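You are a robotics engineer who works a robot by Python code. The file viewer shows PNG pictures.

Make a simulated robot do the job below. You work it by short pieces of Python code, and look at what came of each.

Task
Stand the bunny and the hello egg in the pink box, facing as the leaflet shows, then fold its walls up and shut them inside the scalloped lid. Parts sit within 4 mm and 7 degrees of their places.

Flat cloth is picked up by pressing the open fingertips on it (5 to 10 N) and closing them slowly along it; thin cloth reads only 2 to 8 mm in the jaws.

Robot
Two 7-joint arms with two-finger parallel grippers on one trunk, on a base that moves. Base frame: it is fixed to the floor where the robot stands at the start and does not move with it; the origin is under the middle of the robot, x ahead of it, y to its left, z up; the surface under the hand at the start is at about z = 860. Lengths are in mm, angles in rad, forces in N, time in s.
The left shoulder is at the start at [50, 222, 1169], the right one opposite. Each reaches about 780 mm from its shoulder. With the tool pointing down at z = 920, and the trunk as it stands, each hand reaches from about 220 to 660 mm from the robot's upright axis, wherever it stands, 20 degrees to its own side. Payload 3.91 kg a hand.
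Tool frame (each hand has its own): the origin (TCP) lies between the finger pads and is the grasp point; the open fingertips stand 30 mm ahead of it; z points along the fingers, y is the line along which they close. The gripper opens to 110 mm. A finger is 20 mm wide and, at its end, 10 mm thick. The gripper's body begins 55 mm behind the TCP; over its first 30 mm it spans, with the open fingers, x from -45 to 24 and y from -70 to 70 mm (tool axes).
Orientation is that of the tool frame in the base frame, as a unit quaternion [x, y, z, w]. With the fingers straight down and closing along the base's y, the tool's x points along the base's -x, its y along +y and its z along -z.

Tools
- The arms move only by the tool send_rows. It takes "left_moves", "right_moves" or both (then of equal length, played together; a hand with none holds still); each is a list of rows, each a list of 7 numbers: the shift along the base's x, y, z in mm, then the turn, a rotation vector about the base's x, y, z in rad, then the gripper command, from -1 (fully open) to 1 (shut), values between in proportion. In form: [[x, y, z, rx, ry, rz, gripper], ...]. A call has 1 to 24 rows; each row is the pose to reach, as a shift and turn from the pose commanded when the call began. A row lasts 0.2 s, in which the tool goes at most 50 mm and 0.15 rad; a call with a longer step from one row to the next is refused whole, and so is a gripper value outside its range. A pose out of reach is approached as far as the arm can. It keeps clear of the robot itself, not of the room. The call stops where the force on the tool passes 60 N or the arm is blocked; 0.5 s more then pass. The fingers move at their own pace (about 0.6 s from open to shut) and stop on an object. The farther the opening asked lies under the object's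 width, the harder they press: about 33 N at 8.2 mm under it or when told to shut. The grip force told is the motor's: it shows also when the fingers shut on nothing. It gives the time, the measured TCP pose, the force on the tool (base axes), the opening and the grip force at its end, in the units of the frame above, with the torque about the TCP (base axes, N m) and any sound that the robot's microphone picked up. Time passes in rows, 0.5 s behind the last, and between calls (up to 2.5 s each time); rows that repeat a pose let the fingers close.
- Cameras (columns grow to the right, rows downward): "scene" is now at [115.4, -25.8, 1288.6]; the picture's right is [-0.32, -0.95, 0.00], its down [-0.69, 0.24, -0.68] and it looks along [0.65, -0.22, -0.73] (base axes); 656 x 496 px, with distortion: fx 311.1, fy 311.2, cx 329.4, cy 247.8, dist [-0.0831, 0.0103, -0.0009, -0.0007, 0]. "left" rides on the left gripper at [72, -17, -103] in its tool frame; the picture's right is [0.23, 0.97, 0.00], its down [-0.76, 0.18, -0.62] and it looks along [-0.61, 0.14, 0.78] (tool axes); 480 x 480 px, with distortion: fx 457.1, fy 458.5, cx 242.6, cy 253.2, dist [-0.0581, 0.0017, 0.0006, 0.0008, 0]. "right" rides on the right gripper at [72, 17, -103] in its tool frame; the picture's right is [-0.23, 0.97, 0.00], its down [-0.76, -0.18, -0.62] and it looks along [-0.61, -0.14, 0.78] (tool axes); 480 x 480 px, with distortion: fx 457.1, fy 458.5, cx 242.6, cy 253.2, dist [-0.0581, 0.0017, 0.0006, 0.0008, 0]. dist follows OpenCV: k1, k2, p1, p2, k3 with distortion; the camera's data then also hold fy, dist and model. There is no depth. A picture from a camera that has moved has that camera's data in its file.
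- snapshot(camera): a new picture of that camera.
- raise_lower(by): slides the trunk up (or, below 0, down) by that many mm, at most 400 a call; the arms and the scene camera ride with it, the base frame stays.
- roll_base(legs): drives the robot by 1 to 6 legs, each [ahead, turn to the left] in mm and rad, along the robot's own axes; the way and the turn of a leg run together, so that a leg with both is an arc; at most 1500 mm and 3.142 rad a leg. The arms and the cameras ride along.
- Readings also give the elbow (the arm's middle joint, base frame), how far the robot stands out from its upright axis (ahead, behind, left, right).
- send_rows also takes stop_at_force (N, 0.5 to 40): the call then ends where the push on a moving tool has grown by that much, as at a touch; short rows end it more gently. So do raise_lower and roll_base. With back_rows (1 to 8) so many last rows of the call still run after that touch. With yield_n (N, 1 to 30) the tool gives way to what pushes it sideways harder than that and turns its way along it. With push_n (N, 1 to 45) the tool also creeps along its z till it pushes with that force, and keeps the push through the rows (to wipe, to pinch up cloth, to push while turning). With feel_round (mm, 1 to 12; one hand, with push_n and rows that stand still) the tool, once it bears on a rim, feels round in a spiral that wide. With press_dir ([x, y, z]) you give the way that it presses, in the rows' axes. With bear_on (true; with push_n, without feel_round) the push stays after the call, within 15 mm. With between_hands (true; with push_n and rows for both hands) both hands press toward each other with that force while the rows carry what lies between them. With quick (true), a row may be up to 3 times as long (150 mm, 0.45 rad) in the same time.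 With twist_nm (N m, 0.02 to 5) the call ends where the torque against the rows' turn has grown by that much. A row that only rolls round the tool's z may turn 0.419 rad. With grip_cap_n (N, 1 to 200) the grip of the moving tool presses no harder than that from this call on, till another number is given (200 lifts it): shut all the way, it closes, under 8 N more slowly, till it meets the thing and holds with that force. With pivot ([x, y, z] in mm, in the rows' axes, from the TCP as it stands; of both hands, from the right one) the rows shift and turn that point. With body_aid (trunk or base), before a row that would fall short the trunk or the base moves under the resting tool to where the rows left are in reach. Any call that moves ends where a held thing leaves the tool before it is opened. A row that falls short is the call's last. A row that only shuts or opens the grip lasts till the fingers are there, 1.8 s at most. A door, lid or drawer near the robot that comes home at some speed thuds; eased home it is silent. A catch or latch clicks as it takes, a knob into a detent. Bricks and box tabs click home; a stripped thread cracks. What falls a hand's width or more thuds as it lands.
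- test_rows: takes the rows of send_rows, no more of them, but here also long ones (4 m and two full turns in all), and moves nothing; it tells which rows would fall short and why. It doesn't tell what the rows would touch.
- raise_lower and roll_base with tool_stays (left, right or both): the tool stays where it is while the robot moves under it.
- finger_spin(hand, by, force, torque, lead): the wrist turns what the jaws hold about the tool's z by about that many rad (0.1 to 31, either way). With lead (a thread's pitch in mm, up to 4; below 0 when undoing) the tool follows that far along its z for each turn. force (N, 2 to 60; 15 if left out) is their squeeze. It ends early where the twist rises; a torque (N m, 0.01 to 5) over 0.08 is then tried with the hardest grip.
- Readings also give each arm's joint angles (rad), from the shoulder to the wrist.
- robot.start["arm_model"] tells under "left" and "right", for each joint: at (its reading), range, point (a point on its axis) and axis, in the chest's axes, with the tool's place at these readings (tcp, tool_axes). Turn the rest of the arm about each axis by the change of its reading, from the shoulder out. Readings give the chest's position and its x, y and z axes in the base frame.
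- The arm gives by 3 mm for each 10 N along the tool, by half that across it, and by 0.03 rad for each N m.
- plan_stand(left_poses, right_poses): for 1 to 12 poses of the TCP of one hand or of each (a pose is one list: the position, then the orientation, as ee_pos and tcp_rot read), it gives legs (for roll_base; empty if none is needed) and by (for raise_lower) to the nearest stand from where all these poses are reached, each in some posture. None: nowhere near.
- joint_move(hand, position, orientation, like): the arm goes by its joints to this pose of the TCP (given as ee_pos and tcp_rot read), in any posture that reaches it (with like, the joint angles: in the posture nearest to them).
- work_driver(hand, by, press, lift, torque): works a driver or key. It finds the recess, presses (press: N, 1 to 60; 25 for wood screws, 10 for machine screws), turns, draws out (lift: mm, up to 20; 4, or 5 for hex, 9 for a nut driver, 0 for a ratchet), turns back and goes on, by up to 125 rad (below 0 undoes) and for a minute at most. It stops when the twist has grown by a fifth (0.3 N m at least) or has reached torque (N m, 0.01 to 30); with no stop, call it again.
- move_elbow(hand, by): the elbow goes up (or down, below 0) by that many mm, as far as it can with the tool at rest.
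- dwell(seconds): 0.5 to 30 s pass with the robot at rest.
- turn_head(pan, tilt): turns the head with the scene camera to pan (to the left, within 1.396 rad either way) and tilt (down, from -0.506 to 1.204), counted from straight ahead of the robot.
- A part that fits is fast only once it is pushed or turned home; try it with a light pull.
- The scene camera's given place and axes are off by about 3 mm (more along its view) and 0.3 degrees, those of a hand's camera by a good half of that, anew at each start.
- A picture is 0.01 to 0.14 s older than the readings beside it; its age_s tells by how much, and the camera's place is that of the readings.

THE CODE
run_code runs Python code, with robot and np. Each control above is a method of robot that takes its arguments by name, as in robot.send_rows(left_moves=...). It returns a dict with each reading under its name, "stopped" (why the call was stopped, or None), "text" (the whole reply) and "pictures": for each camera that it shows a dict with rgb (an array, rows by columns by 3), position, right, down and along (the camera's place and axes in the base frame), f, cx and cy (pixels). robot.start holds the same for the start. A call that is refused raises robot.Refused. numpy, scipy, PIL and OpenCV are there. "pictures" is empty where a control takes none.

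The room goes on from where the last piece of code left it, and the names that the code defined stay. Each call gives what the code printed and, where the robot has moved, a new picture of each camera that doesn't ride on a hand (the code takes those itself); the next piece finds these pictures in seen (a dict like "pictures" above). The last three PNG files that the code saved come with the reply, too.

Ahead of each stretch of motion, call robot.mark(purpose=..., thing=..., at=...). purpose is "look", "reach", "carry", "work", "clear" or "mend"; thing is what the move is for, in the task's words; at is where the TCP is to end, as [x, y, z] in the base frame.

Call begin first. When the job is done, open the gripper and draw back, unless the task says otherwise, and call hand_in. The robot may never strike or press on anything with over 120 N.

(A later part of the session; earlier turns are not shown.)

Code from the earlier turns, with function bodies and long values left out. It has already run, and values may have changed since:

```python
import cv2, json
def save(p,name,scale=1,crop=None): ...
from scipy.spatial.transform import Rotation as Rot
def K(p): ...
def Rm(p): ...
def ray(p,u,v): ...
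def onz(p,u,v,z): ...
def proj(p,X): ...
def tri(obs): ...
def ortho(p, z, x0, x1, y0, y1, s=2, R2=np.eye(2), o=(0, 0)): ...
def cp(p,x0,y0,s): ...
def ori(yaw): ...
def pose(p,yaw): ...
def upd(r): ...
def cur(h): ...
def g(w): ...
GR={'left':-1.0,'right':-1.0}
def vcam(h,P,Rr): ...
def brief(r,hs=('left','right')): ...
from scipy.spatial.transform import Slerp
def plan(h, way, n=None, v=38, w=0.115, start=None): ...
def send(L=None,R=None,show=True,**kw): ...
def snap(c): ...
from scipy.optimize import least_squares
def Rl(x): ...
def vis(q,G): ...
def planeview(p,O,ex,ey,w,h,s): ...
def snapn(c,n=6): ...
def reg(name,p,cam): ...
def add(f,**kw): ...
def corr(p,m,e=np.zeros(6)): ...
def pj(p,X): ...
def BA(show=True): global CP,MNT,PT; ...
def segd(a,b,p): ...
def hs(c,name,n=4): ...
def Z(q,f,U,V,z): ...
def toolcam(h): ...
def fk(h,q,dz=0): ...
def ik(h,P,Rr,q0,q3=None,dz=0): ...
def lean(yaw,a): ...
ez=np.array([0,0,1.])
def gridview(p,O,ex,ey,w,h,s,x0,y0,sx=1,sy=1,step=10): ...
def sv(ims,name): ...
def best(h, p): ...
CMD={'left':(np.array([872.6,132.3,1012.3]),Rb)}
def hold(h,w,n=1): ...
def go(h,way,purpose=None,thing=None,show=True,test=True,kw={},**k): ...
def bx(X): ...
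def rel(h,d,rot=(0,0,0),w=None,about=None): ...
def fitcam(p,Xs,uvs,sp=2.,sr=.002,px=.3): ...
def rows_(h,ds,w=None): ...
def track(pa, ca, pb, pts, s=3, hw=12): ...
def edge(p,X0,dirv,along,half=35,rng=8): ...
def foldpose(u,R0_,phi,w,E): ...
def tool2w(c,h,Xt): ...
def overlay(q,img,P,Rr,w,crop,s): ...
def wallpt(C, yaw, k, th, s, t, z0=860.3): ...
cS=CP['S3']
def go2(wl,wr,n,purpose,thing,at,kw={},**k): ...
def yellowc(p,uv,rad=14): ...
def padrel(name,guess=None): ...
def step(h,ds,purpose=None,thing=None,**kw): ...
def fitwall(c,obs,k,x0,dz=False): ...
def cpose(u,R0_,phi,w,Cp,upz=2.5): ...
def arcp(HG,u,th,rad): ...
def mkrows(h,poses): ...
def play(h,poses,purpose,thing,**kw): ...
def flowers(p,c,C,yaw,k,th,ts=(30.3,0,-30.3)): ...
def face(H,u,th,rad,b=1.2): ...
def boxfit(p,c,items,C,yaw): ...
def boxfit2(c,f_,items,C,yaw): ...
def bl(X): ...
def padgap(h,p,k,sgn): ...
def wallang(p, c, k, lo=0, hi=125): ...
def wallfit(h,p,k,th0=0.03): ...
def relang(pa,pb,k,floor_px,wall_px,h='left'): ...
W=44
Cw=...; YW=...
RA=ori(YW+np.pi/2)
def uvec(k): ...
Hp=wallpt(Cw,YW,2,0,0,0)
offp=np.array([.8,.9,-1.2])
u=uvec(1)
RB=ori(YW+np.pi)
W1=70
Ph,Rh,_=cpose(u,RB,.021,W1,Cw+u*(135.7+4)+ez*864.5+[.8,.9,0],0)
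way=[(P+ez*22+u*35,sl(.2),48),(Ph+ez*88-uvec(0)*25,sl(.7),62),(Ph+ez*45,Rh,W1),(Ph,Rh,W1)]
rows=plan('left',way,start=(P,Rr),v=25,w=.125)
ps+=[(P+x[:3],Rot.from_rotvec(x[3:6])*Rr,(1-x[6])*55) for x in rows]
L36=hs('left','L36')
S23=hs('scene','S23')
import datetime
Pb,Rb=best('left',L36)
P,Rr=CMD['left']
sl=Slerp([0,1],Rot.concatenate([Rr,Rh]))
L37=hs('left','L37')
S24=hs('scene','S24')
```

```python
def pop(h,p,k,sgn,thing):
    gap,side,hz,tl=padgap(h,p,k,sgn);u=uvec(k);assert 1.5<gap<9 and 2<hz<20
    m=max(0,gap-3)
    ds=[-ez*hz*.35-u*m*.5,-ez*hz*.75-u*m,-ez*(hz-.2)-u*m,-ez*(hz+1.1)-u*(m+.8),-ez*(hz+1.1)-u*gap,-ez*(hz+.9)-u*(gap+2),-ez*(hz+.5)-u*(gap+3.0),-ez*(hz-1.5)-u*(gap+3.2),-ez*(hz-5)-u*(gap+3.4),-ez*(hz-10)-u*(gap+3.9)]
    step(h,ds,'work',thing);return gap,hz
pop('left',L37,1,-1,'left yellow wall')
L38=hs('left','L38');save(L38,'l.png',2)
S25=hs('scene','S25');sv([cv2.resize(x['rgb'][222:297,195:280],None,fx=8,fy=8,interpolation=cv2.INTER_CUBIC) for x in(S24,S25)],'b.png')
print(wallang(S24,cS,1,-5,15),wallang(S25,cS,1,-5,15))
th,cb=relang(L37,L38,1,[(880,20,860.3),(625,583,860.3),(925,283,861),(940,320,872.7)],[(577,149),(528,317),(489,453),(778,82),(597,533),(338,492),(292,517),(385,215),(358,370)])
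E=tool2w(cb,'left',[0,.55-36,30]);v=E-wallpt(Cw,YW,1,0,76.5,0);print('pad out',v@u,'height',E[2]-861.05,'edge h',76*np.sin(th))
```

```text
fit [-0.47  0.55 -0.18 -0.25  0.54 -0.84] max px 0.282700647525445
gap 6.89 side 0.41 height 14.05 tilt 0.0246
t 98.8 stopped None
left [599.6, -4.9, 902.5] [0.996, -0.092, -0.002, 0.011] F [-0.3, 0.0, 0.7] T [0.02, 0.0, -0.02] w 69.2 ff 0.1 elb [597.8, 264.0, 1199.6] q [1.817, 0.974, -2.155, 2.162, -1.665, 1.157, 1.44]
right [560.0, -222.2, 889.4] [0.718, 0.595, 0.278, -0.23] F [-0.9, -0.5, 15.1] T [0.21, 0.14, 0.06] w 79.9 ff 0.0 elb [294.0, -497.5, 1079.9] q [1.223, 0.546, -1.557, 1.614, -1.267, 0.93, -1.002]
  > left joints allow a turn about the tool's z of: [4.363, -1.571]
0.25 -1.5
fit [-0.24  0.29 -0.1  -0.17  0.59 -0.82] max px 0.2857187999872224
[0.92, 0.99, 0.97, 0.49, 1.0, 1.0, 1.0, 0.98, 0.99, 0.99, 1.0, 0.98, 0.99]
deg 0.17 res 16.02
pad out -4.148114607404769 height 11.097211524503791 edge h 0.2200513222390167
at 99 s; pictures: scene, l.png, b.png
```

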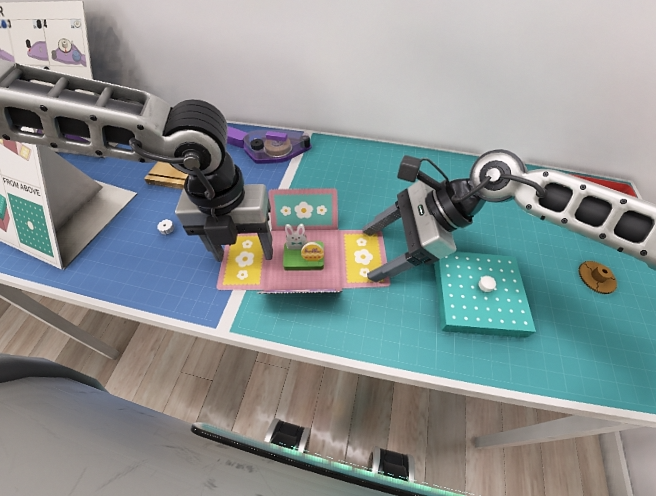

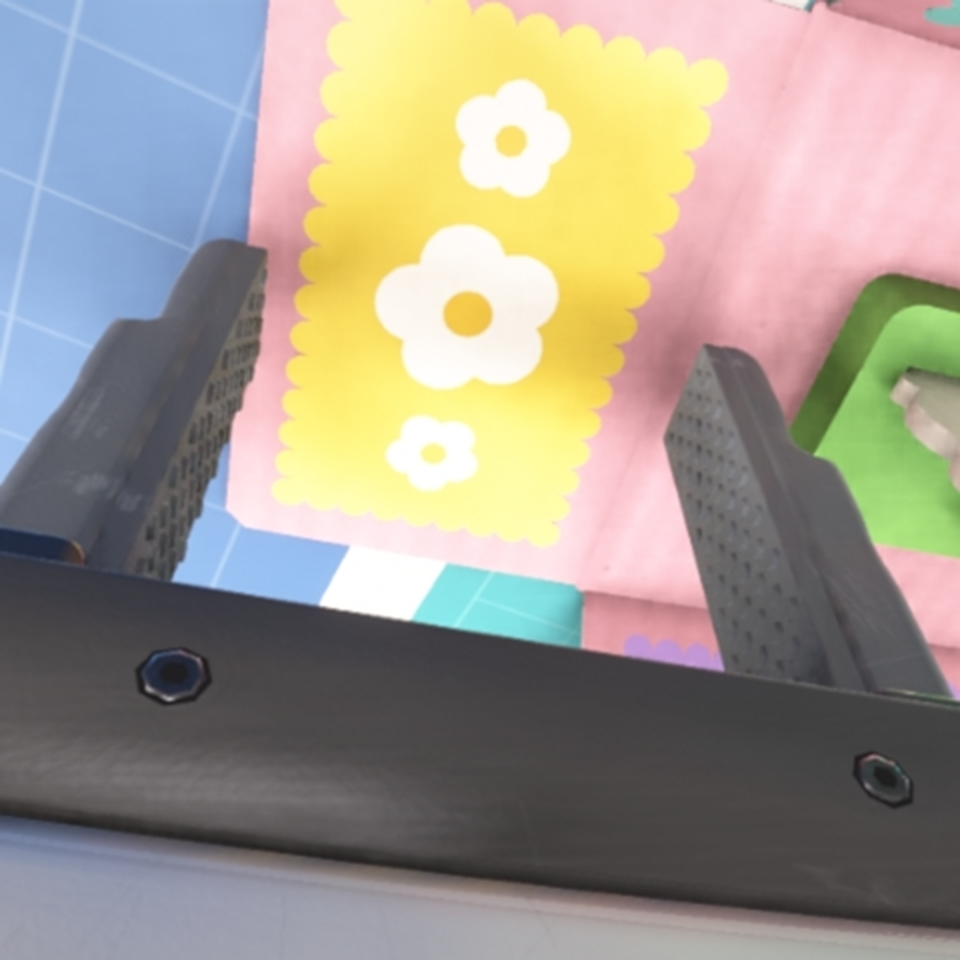

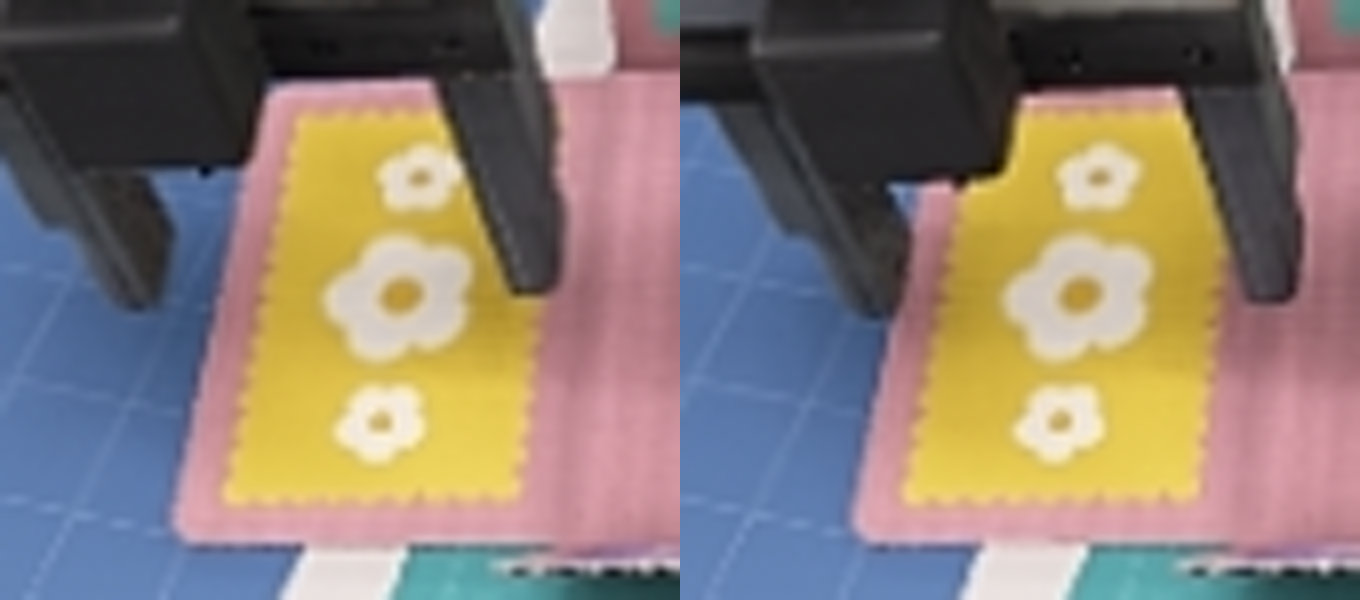

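```python
r=step('left',[u*4-ez*2,u*6.8-ez*7,u*6.8-ez*11,u*6.6-ez*13.0],'mend','left yellow wall')
L39=hs('left','L39');gp=padgap('left',L39,1,-1)
```

```text
t 99.8 stopped None
left [600.8, 1.7, 890.2] [0.996, -0.091, -0.001, 0.01] F [-1.6, -0.1, 6.7] T [0.22, 0.03, 0.03] w 69.1 ff 0.1 elb [592.7, 269.6, 1194.8] q [1.791, 0.988, -2.164, 2.152, -1.693, 1.145, 1.429]
right [560.0, -222.2, 889.5] [0.718, 0.595, 0.279, -0.229] F [-0.2, -0.4, 13.9] T [0.17, 0.14, 0.05] w 79.9 ff 0.0 elb [294.0, -497.5, 1079.9] q [1.223, 0.546, -1.555, 1.614, -1.265, 0.932, -1.002]
  > left joints allow a turn about the tool's z of: [4.363, -1.571]
fit [-0.92  0.8   0.73 -0.06  0.42 -0.7 ] max px 0.41835765858496643
gap 2.42 side -0.18 height -0.27 tilt 0.0199
at 100 s; pictures: scene
```

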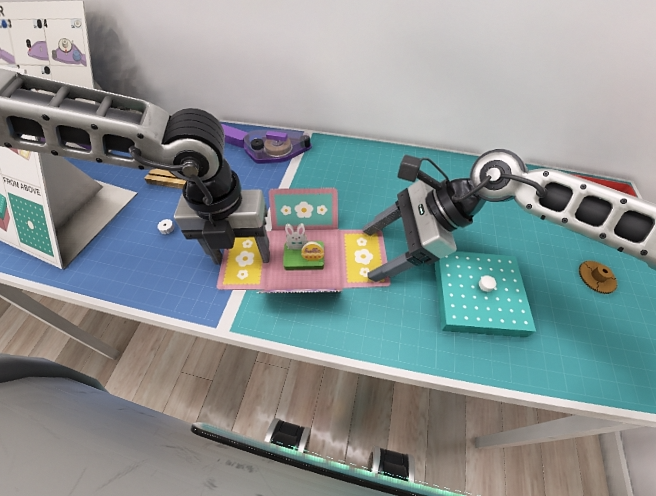

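```python
r=step('left',[-u*1.5+ez*.6,-u*3+ez*1.0,-u*4.2+ez*1.3],'work','left yellow wall')
L40=hs('left','L40');gp=padgap('left',L40,1,-1);save(L40,'a.png',7,(70,90,210,240))
```

```text
t 100.6 stopped None
left [599.9, 0.5, 890.6] [0.996, -0.092, -0.001, 0.009] F [0.7, 4.8, 3.2] T [0.06, 0.03, -0.05] w 69.2 ff 1.0 elb [594.8, 270.4, 1197.6] q [1.789, 0.981, -2.161, 2.15, -1.691, 1.147, 1.435]
right [560.0, -222.1, 889.5] [0.718, 0.595, 0.278, -0.229] F [-0.3, -1.7, 14.9] T [0.16, 0.18, 0.03] w 79.9 ff 0.1 elb [294.0, -497.5, 1079.9] q [1.225, 0.546, -1.555, 1.614, -1.265, 0.932, -1.002]
  > left joints allow a turn about the tool's z of: [4.363, -1.571]
fit [-0.82  0.55  3.    1.01  0.7  -0.62] max px 2.4997415278014903
gap 0.19 side 1.25 height -4.68 tilt 0.0170
at 101 s; pictures: scene, a.png
```

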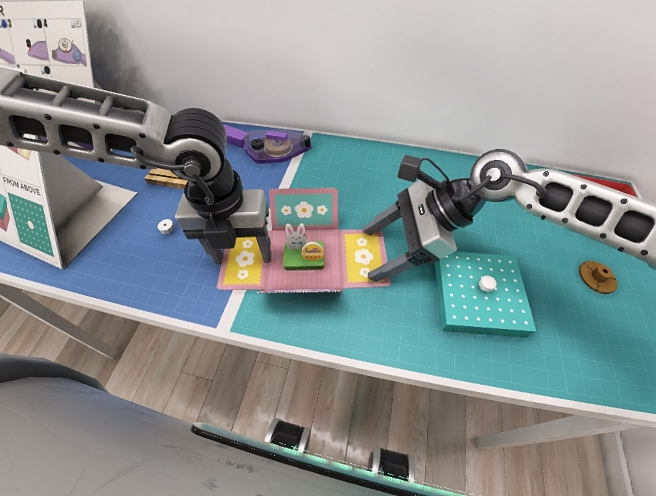

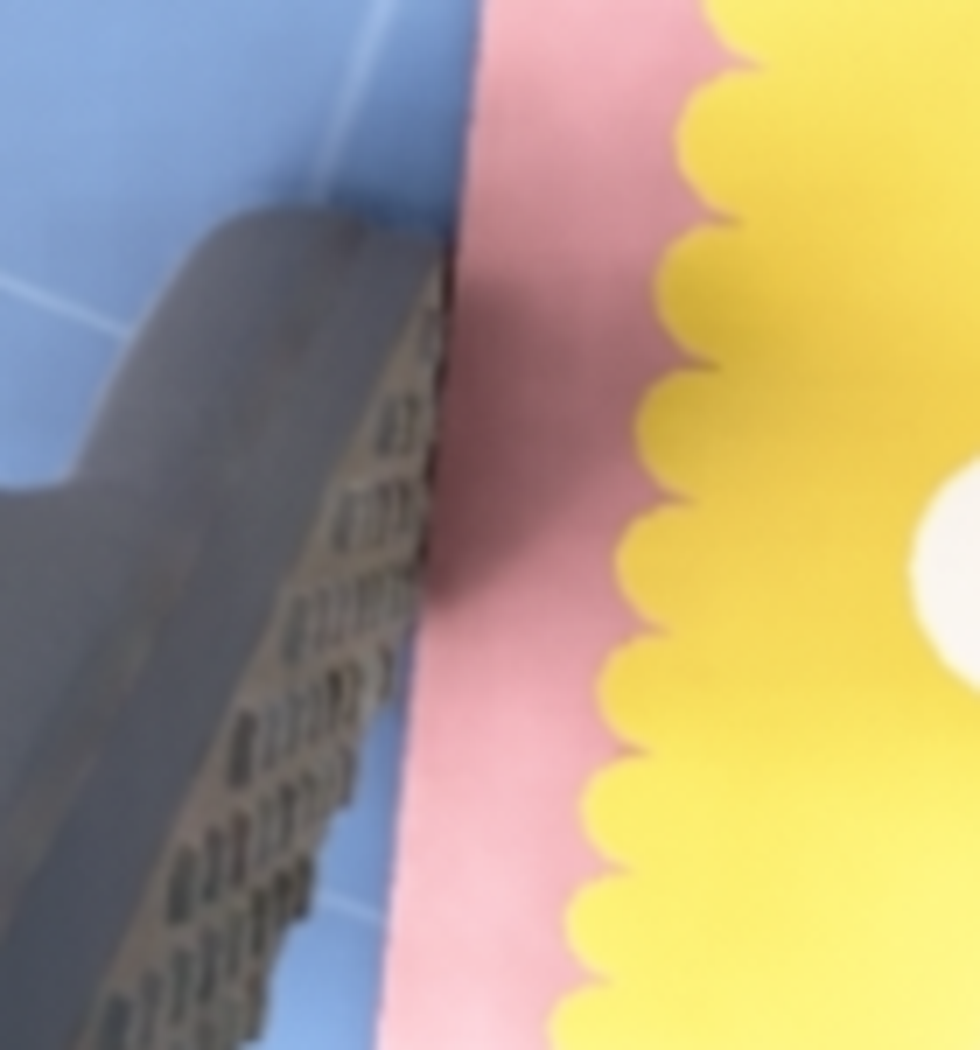

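```python
En=CMD['left'][0]+CMD['left'][1].apply([0,-35,30]);ELw=En.copy()
ps=[cpose(u,RB,ph,70,En-u*s+ez*h,0) for s,h,ph in((.3,2,.06),(.6,6.5,.13),(1.1,11.5,.19),(1.7,15,.23))]
r=play('left',ps,'work','left yellow wall')
L41=hs('left','L41');save(L41,'l.png',2)
S26=hs('scene','S26');sv([cv2.resize(x['rgb'][222:297,195:280],None,fx=8,fy=8,interpolation=cv2.INTER_CUBIC) for x in(S24,S26)],'b.png')
print(wallang(S26,cS,1,-5,20))
```

```text
t 101.7 stopped None
left [600.8, 3.8, 912.1] [0.989, -0.09, -0.01, 0.114] F [-0.3, -0.5, -0.7] T [-0.02, -0.02, 0.01] w 69.0 ff 0.1 elb [563.5, 315.6, 1188.2] q [1.805, 1.175, -2.115, 2.201, -1.625, 1.033, 1.271]
right [560.0, -222.1, 889.5] [0.718, 0.595, 0.278, -0.229] F [0.2, -1.1, 13.3] T [0.2, 0.14, 0.03] w 79.9 ff 0.0 elb [294.0, -497.5, 1079.9] q [1.225, 0.548, -1.557, 1.616, -1.267, 0.932, -1.0]
  > left joints allow a turn about the tool's z of: [4.189, -1.745]
0.75
at 102 s; pictures: scene, l.png, b.png
```

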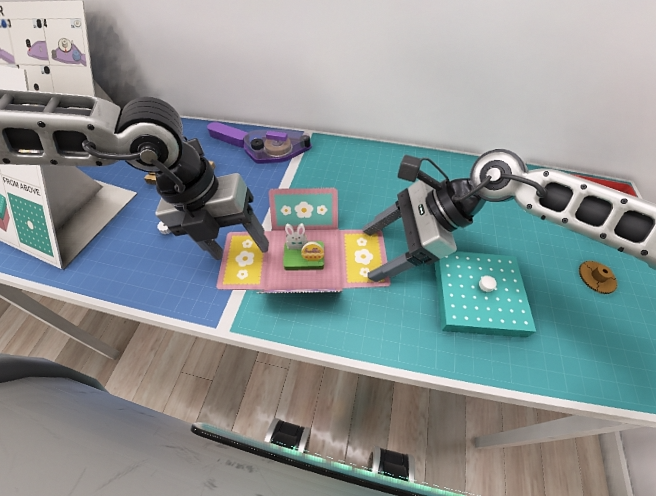

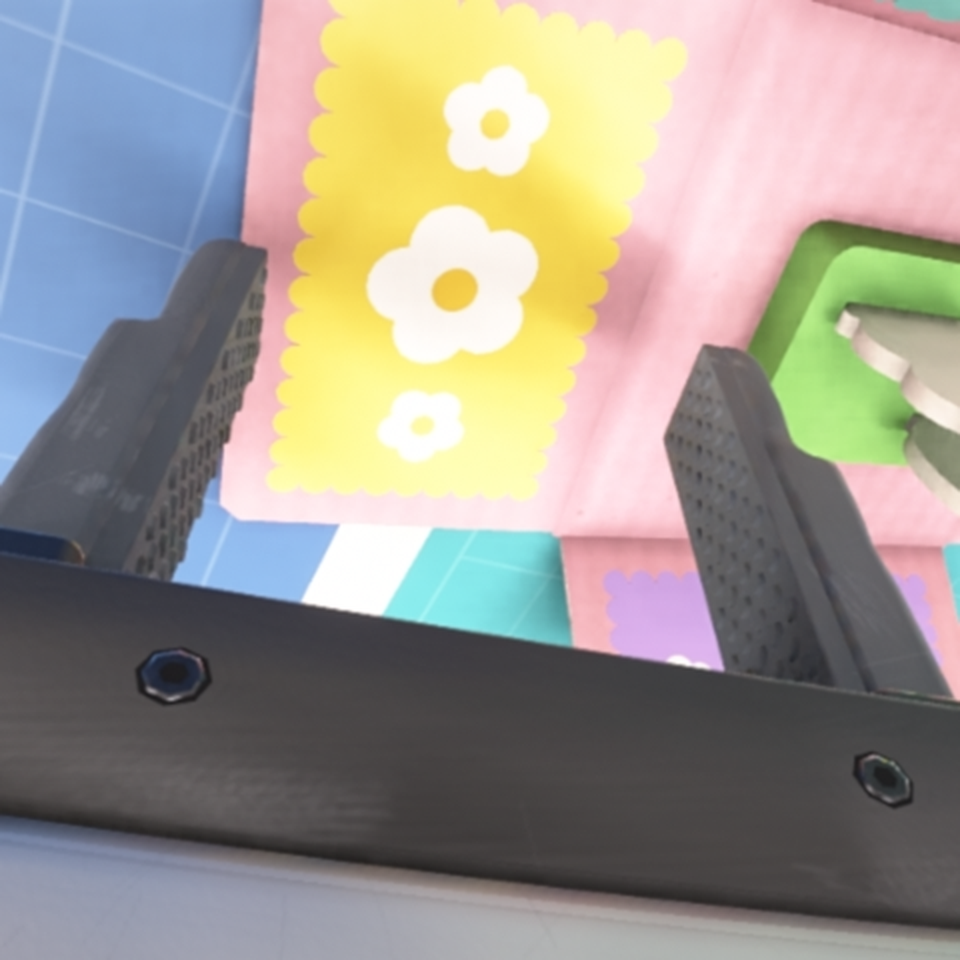

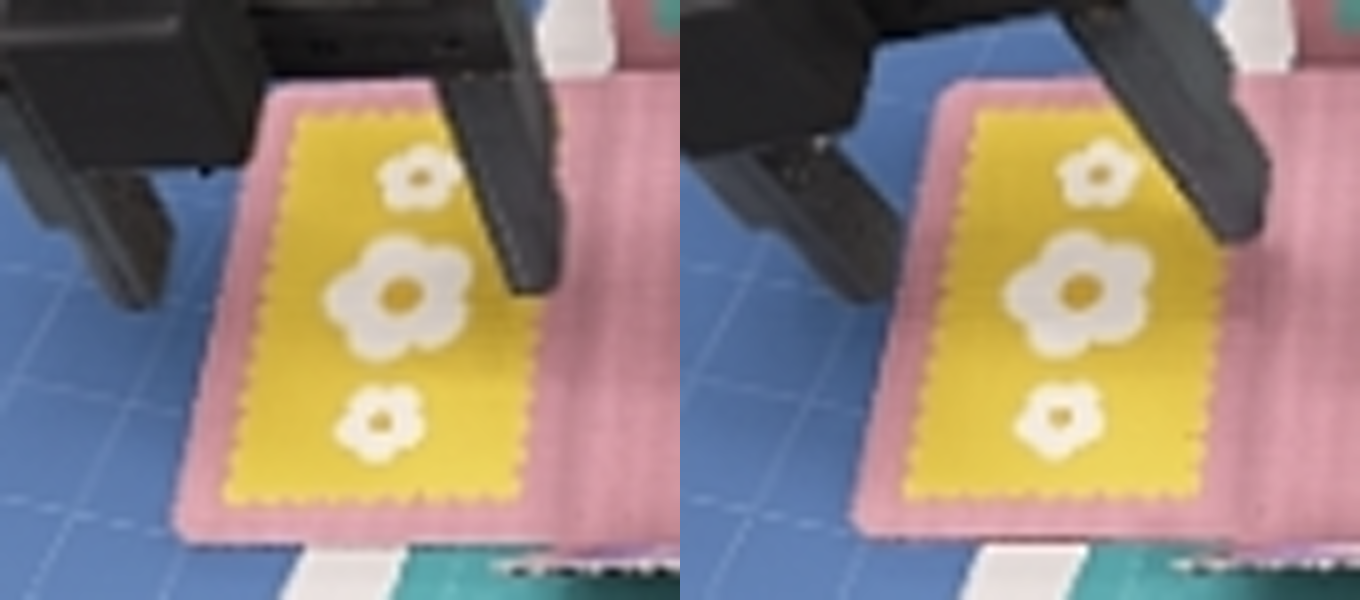

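```python
th,cb=relang(L38,L41,1,[(762,324,860.3),(582,590,860.3),(880,277,861),(905,310,872.7),(597,568,860.3),(880,25,860.3)],[(511,141),(467,314),(433,454),(716,72),(551,538),(280,494),(234,520),(312,215),(292,370)])
E=tool2w(cb,'left',[0,.55-35.6,31]);v=E-wallpt(Cw,YW,1,0,76.5,0);print('pad out',v@u,'height',E[2]-860.05,'edge h',76*np.sin(th))
def shift(a,b,x,y,hw=6):
    A=cv2.resize(a['rgb'][y-hw:y+hw+1,x-hw:x+hw+1],None,fx=10,fy=10,interpolation=cv2.INTER_CUBIC);B=cv2.resize(b['rgb'][y-hw-3:y+hw+4,x-hw-3:x+hw+4],None,fx=10,fy=10,interpolation=cv2.INTER_CUBIC)
    _,v,_,l=cv2.minMaxLoc(cv2.matchTemplate(B,A,cv2.TM_CCOEFF_NORMED));return (np.array(l)-30)/10
print([shift(S25,S26,*x) for x in((221,286),(242,274),(260,285),(312,251),(166,226))],np.diff(pj(cS,np.array([wallpt(Cw,YW,1,t,74,52) for t in(0,np.radians(1))])),axis=0))
```

```text
fit [-0.45  0.15  1.52  1.06  0.72 -0.54] max px 2.8025274273956033
[0.72, 0.99, 0.99, 0.98, 0.96, 0.96, 0.99, 0.99, 1.0, 0.98, 0.99, 0.99, 0.97, 1.0, 0.96]
deg 0.47 res 10.05
pad out -5.0653157317387025 height 7.950795118375368 edge h 0.6168859564522114
[array([ 0. , -0.7]), array([ 0. , -0.4]), array([ 0.1, -0.4]), array([ 0.1, -0.1]), array([-3. ,  2.4])] [[-0.23 -0.4 ]]
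at 102 s; pictures: none, as the robot has not moved
```

```python
def yellowc(p,uv,rad=14):
    im=cv2.resize(np.asarray(p['rgb']).astype(np.float32),None,fx=4,fy=4,interpolation=cv2.INTER_CUBIC);d_=im[:,:,0]-im[:,:,2]
    x0,y0=((np.array(uv)+.5)*4).astype(int);R_=int(rad*4*2.2);xa,ya=max(0,x0-R_),max(0,y0-R_);sub=d_[ya:y0+R_,xa:x0+R_]
    best_=None
    for thr in(35,22,55):
        n,lab,stt,cen=cv2.connectedComponentsWithStats((sub>thr).astype(np.uint8))
        for i in range(1,n):
            x,y,w_,h_,A=stt[i]
            if x==0 or y==0 or x+w_==sub.shape[1] or y+h_==sub.shape[0] or A<60 or A<.55*w_*h_: continue
            dd=np.hypot(cen[i][0]+xa-x0,cen[i][1]+ya-y0)
            if best_ is None or dd<best_[0]: best_=(dd,cen[i]+[xa,ya])
        if best_: break
    return (best_[1]+.5)/4-.5
th,cb=relang(L38,L41,1,[(582,590,860.3),(880,277,861),(905,310,872.7),(597,568,860.3),(880,25,860.3)],[(511,141),(467,314),(433,454),(716,72),(551,538),(280,494),(234,520),(312,215),(292,370)])
E=tool2w(cb,'left',[0,.55-35.6,31]);v=E-wallpt(Cw,YW,1,0,76.5,0);print('pad out',v@u,'height',E[2]-860.05,'edge h',76*np.sin(th))
for p in (L37,L38,L39,L40): padgap('left',p,1,-1)
# the mat's lines against the card's corner
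O=wallpt(Cw,YW,1,0,90,25)
sv([planeview(c_,O,-u,-uvec(0),45,45,14) for c_ in(fitcam(L38,[wallpt(Cw,YW,1,0,*st,860.4) for st,_ in flowers(L38,corr(L38,MNT['left']),Cw,YW,1,0)],[uv for _,uv in flowers(L38,corr(L38,MNT['left']),Cw,YW,1,0)],sp=4),cb)],'a.png')
```

```text
fit [-0.46  0.61 -0.03 -0.11  0.57 -0.79] max px 0.2541877090563389
[0.99, 0.99, 0.98, 0.96, 0.96, 1.0, 1.0, 1.0, 0.98, 0.99, 0.99, 0.98, 1.0, 0.97]
deg 0.54 res 14.79
pad out -3.1574549529290112 height 14.127652236870404 edge h 0.7195051281434124
fit [-0.46  0.55 -0.17 -0.24  0.53 -0.83] max px 0.25951760518961464
gap 6.88 side 0.43 height 14.04 tilt 0.0246
fit [-0.9   1.19 -0.04 -0.27  0.46 -0.83] max px 0.25224325424434824
gap -4.19 side 0.37 height 10.75 tilt 0.0212
fit [-0.93  0.84  0.47 -0.28  0.59 -1.  ] max px 0.32138121371355055
gap 2.46 side -0.35 height 0.21 tilt 0.0199
fit [-0.92  1.16  0.48 -0.3   0.54 -0.92] max px 0.2700196288504344
gap 0.94 side -0.48 height 0.19 tilt 0.0170
fit [-0.46  0.61 -0.03 -0.11  0.57 -0.79] max px 0.2541877090563389
at 102 s; pictures: a.png
```

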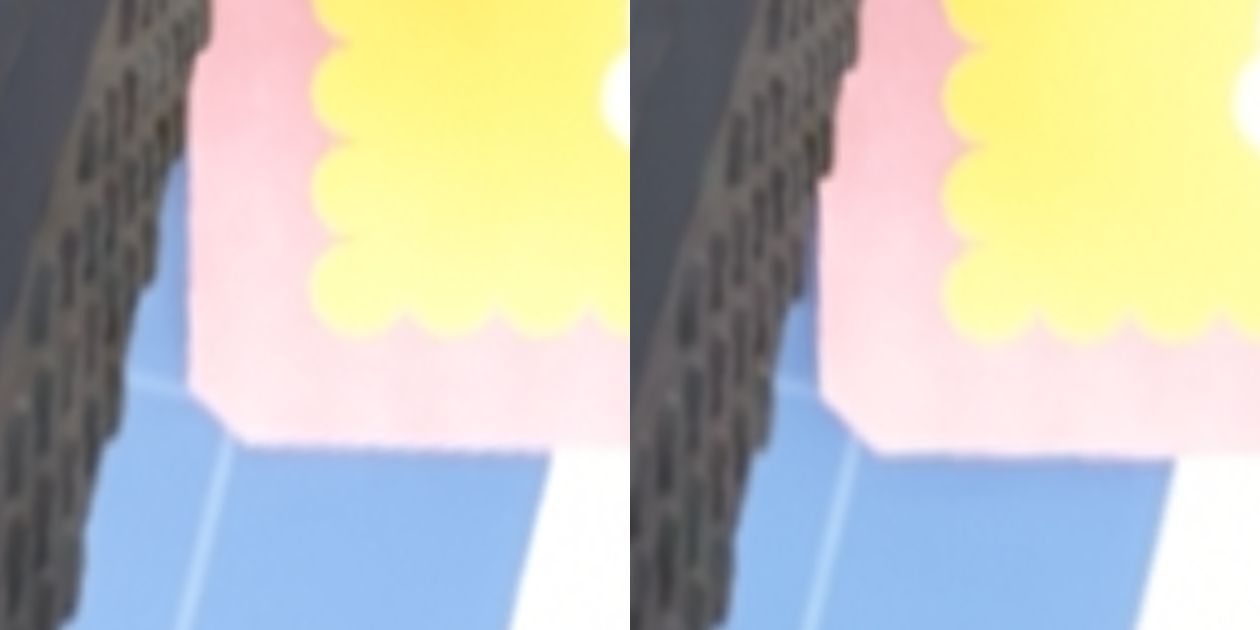

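```python
En=CMD['left'][0]+CMD['left'][1].apply([0,-35,30])
edge0=En+u*3.1;edge0[2]=ELw[2]+.6
HG=edge0-u*76.4+ez*.6;W=58
ps=[cpose(u,RB,.14,62,edge0+u*1+ez*12,0),cpose(u,RB,.05,W,edge0+u*3+ez*7,0),cpose(u,RB,.032,W,edge0+u*3+ez*2,0),cpose(u,RB,.032,W,edge0+u*2+ez*-.3,0),cpose(u,RB,.032,W,edge0-u*.5+ez*-.4,0),cpose(u,RB,.04,W,edge0-u*2.5+ez*-.1,0)]
for th,ph,rad in((2.3,.08,73.2),(5,.14,72.8),(10,.22,72.5),(17,.3,72.3),(26,.36,72.3),(36,.4,72.3)): ps.append(cpose(u,RB,ph,W,arcp(HG,u,np.radians(th),rad),1.5))
r=play('left',ps,'work','left yellow wall')
L42=hs('left','L42');save(L42,'l.png',2)
S27=hs('scene','S27');save(S27,'b.png',6,(185,170,385,330));print(wallang(S27,cS,1,-5,60))
```

```text
t 104.6 stopped None
left [601.6, 0.6, 940.4] [0.976, -0.091, -0.016, 0.199] F [0.4, 1.0, 1.1] T [0.05, -0.03, -0.03] w 57.9 ff 0.2 elb [542.0, 341.3, 1183.2] q [1.831, 1.302, -2.068, 2.225, -1.496, 0.965, 1.122]
right [560.0, -222.6, 889.5] [0.719, 0.595, 0.278, -0.229] F [0.2, -1.0, 13.9] T [0.17, 0.13, -0.01] w 79.9 ff 0.0 elb [298.2, -498.7, 1078.5] q [1.225, 0.548, -1.557, 1.616, -1.267, 0.93, -1.0]
  > left joints allow a turn about the tool's z of: [4.014, -1.745]
49.75
at 105 s; pictures: scene, l.png, b.png
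```

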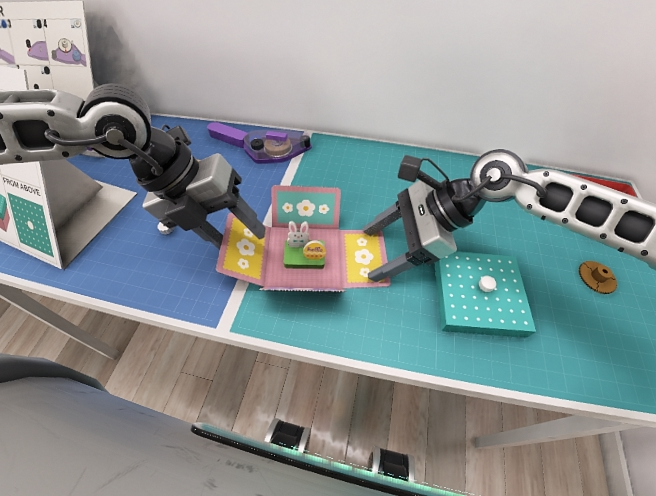

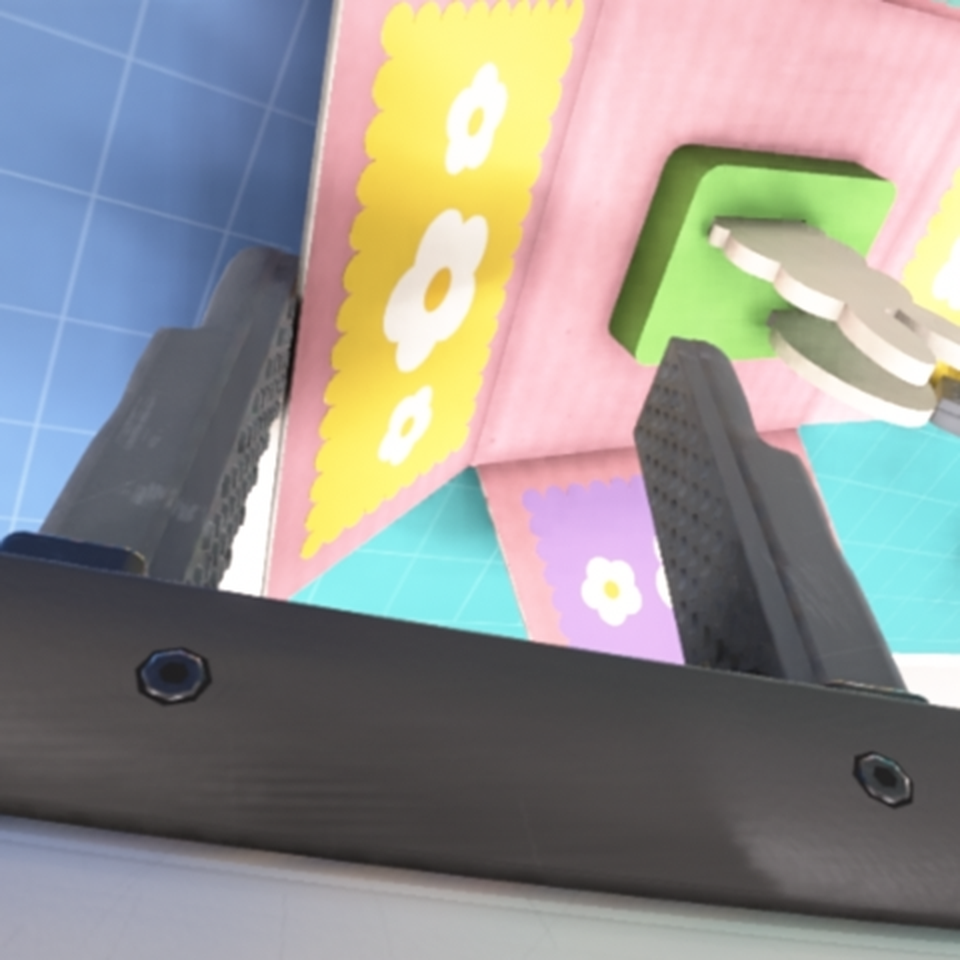

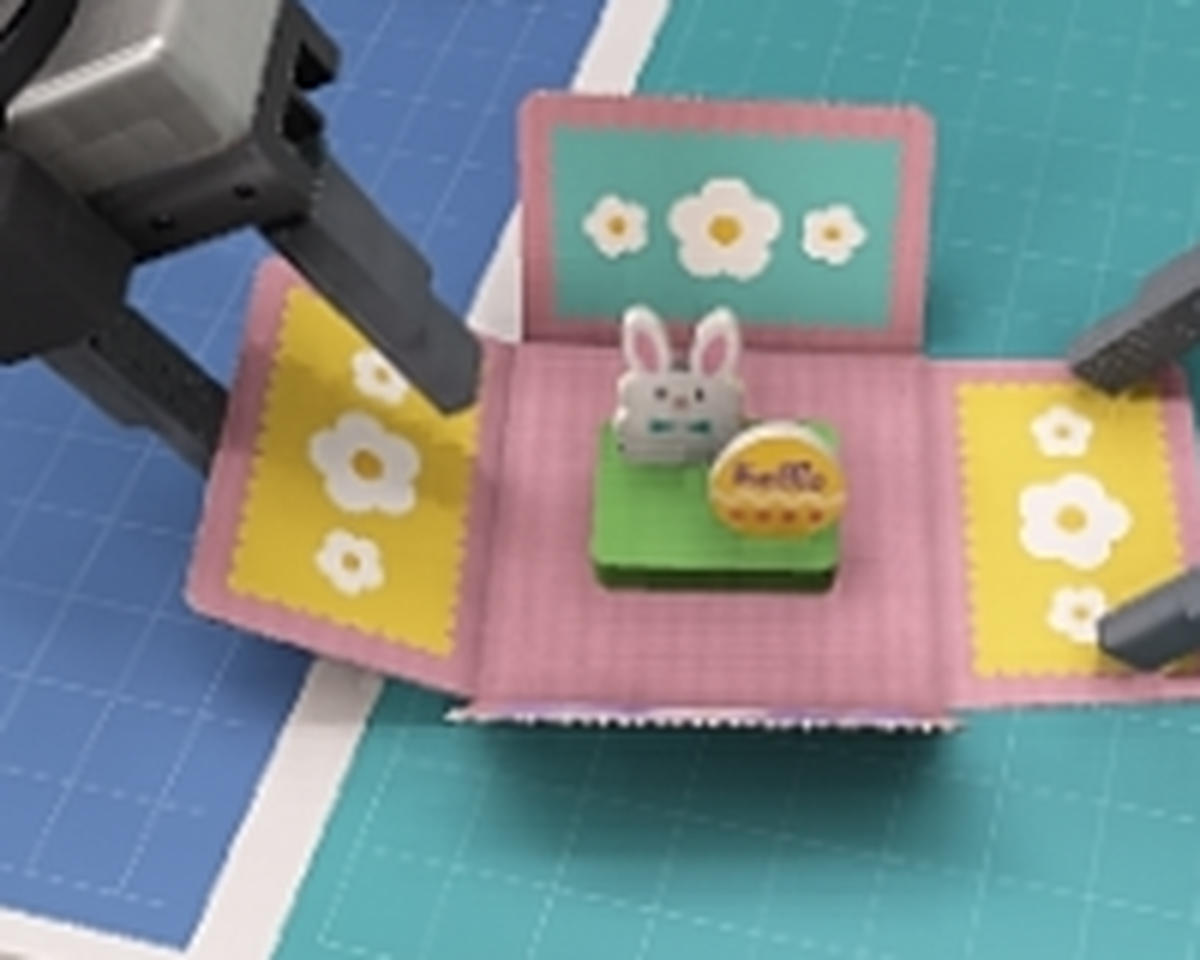

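```python
HG2=HG+ez*.6
ps=[cpose(u,RB,ph,W,face(HG2,u,np.radians(th),rad),0) for th,rad,ph in((43,70.5,.46),(53,69,.5),(65,68,.5),(78,68,.5),(90,69,.5),(98,69,.5))]
r=play('left',ps,'work','left yellow wall')
L43=hs('left','L43');save(L43,'l.png',2)
S28=hs('scene','S28');save(S28,'b.png',6,(185,170,385,330))
```

```text
t 106.2 stopped None
left [587.2, -59.8, 968.8] [0.965, -0.089, -0.022, 0.246] F [-0.2, 0.8, -0.4] T [0.02, -0.01, 0.01] w 57.9 ff 0.4 elb [568.6, 307.3, 1198.9] q [1.85, 1.141, -2.019, 2.224, -1.45, 0.866, 1.269]
right [560.0, -222.6, 889.4] [0.719, 0.595, 0.278, -0.229] F [-0.7, -1.3, 14.1] T [0.18, 0.14, 0.02] w 79.9 ff 0.0 elb [297.1, -501.2, 1079.5] q [1.223, 0.548, -1.557, 1.614, -1.267, 0.93, -1.0]
  > left joints allow a turn about the tool's z of: [4.189, -1.745]
at 106 s; pictures: scene, l.png, b.png
```

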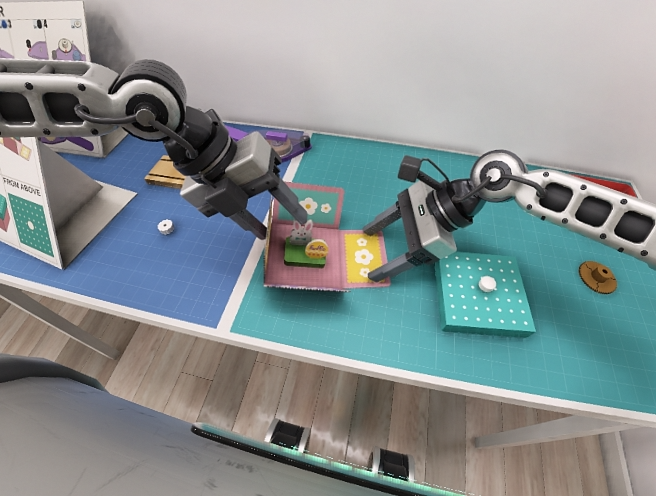

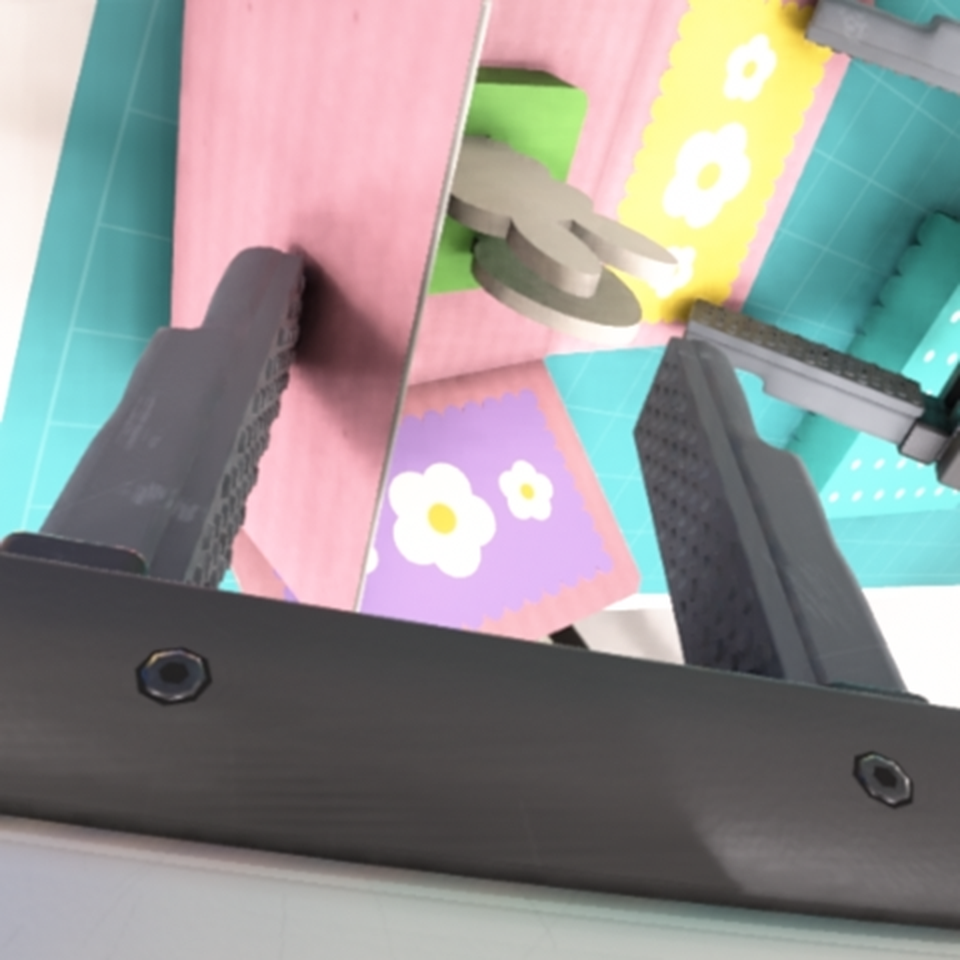

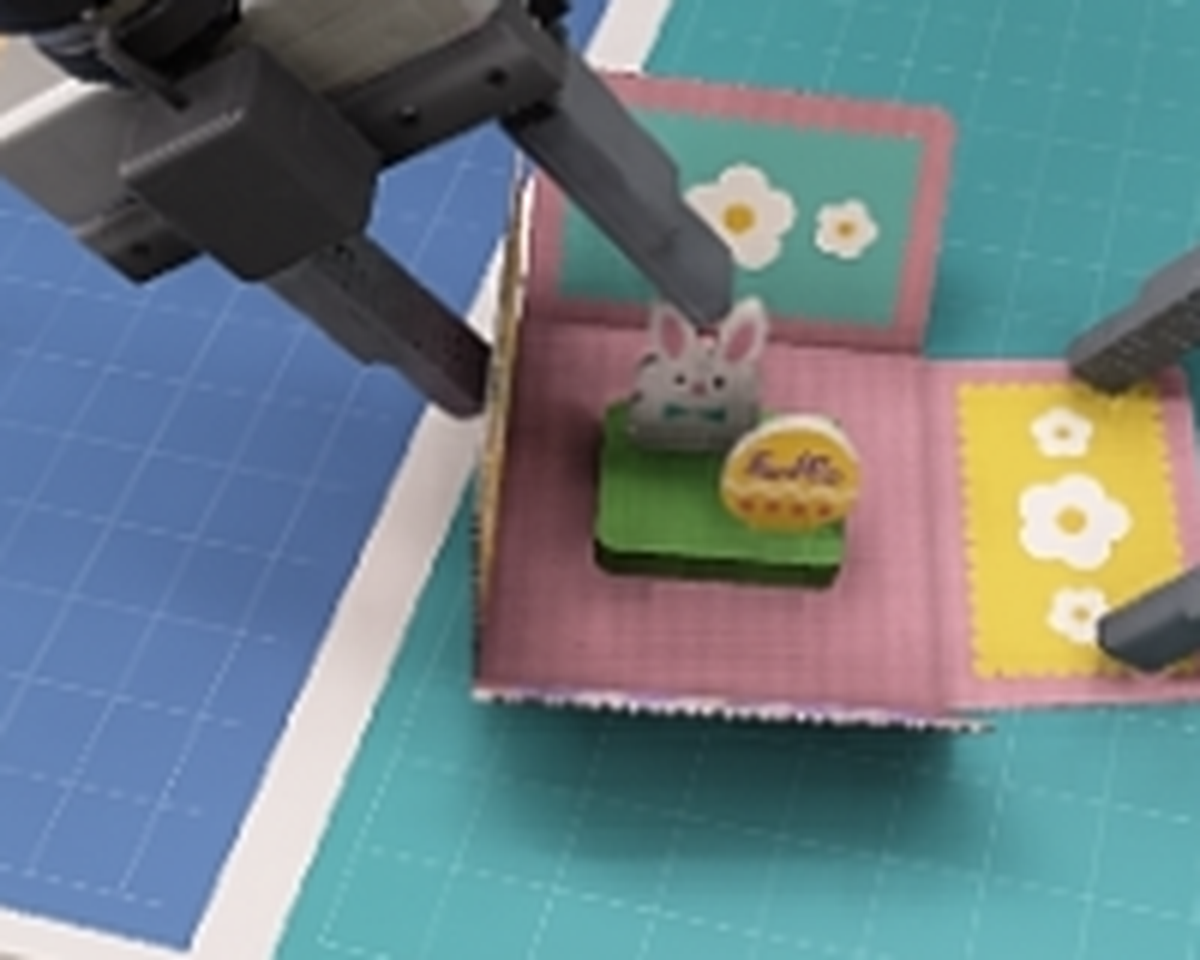

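```python
def tipfl(X,psi):
    H=wallpt(Cw,YW,3,0,0,0);return H+Rot.from_rotvec(psi*uvec(0)).apply(np.array(X)-H)
def leftstate(S,Lp,topuv):
    uv=[yellowc(S,x,r_) for x,r_ in(((307.6,206.5),4),((325.5,208),3))]
    psi=least_squares(lambda x:(pj(cS,tipfl([wallpt(Cw,YW,0,np.radians(68.3),38,t) for t in(0,-30.3)],x[0]))-uv).ravel(),[.1]).x[0]
    c=corr(Lp,MNT['left']);E=tool2w(c,'left',[0,.55-30,31]);H=tipfl(wallpt(Cw,YW,1,0,0,0),psi);v=E-H
    rad=np.hypot(v@u,v[2]);an=np.degrees(np.arctan2(v[2],v@u)+1.2/rad-psi)
    print('floor tip',np.degrees(psi).round(1),'contact radius',rad.round(1),'wall rel',an.round(1));return psi,rad,E
fs=cp(S24,205,170,6)
Cw,YW=boxfit2(cS,fs,[(1,0,(240,535)),(1,30.3,(225,628)),(1,-30.3,(254,445)),(3,0,(949,522)),(3,30.3,(939,432)),(3,-30.3,(959,614))],Cw,YW)
psi,rad,E=leftstate(S28,L43,None)
off=CMD['left'][0]+CMD['left'][1].apply([0,-29,30])-E;print(off)
Hl=wallpt(Cw,YW,1,0,0,0);Et=face(Hl,u,np.radians(112),rad+2)
ps=[cpose(u,RB,.5+.12*t,W,E+(Et-E)*t+off,0) for t in(.2,.5,.8,1)]
r=play('left',ps,'work','left yellow wall')
L44=hs('left','L44');save(L44,'l.png',2)
S29=hs('scene','S29');save(S29,'b.png',6,(185,170,385,330))
try: leftstate(S29,L44,None)
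except Exception as e: print(e)
```

```text
box [590.08, 8.69, 0.0] -0.1842 res 0.24
floor tip 10.5 contact radius 46.6 wall rel 89.8
[-1.29 -1.11  1.17]
t 107.3 stopped None
left [587.9, -63.3, 949.3] [0.948, -0.087, -0.027, 0.305] F [-0.3, 0.4, 0.5] T [0.01, 0.03, -0.03] w 57.9 ff 0.3 elb [561.1, 318.8, 1183.7] q [1.752, 1.192, -2.032, 2.213, -1.452, 0.709, 1.161]
right [560.0, -222.6, 889.5] [0.719, 0.595, 0.278, -0.229] F [-0.7, -2.0, 15.0] T [0.14, 0.13, 0.0] w 79.9 ff 0.1 elb [295.6, -498.3, 1079.7] q [1.223, 0.548, -1.557, 1.614, -1.267, 0.93, -1.0]
  > left joints allow a turn about the tool's z of: [4.189, -1.92]
floor tip 0.9 contact radius 48.5 wall rel 111.9
at 107 s; pictures: scene, l.png, b.png
```

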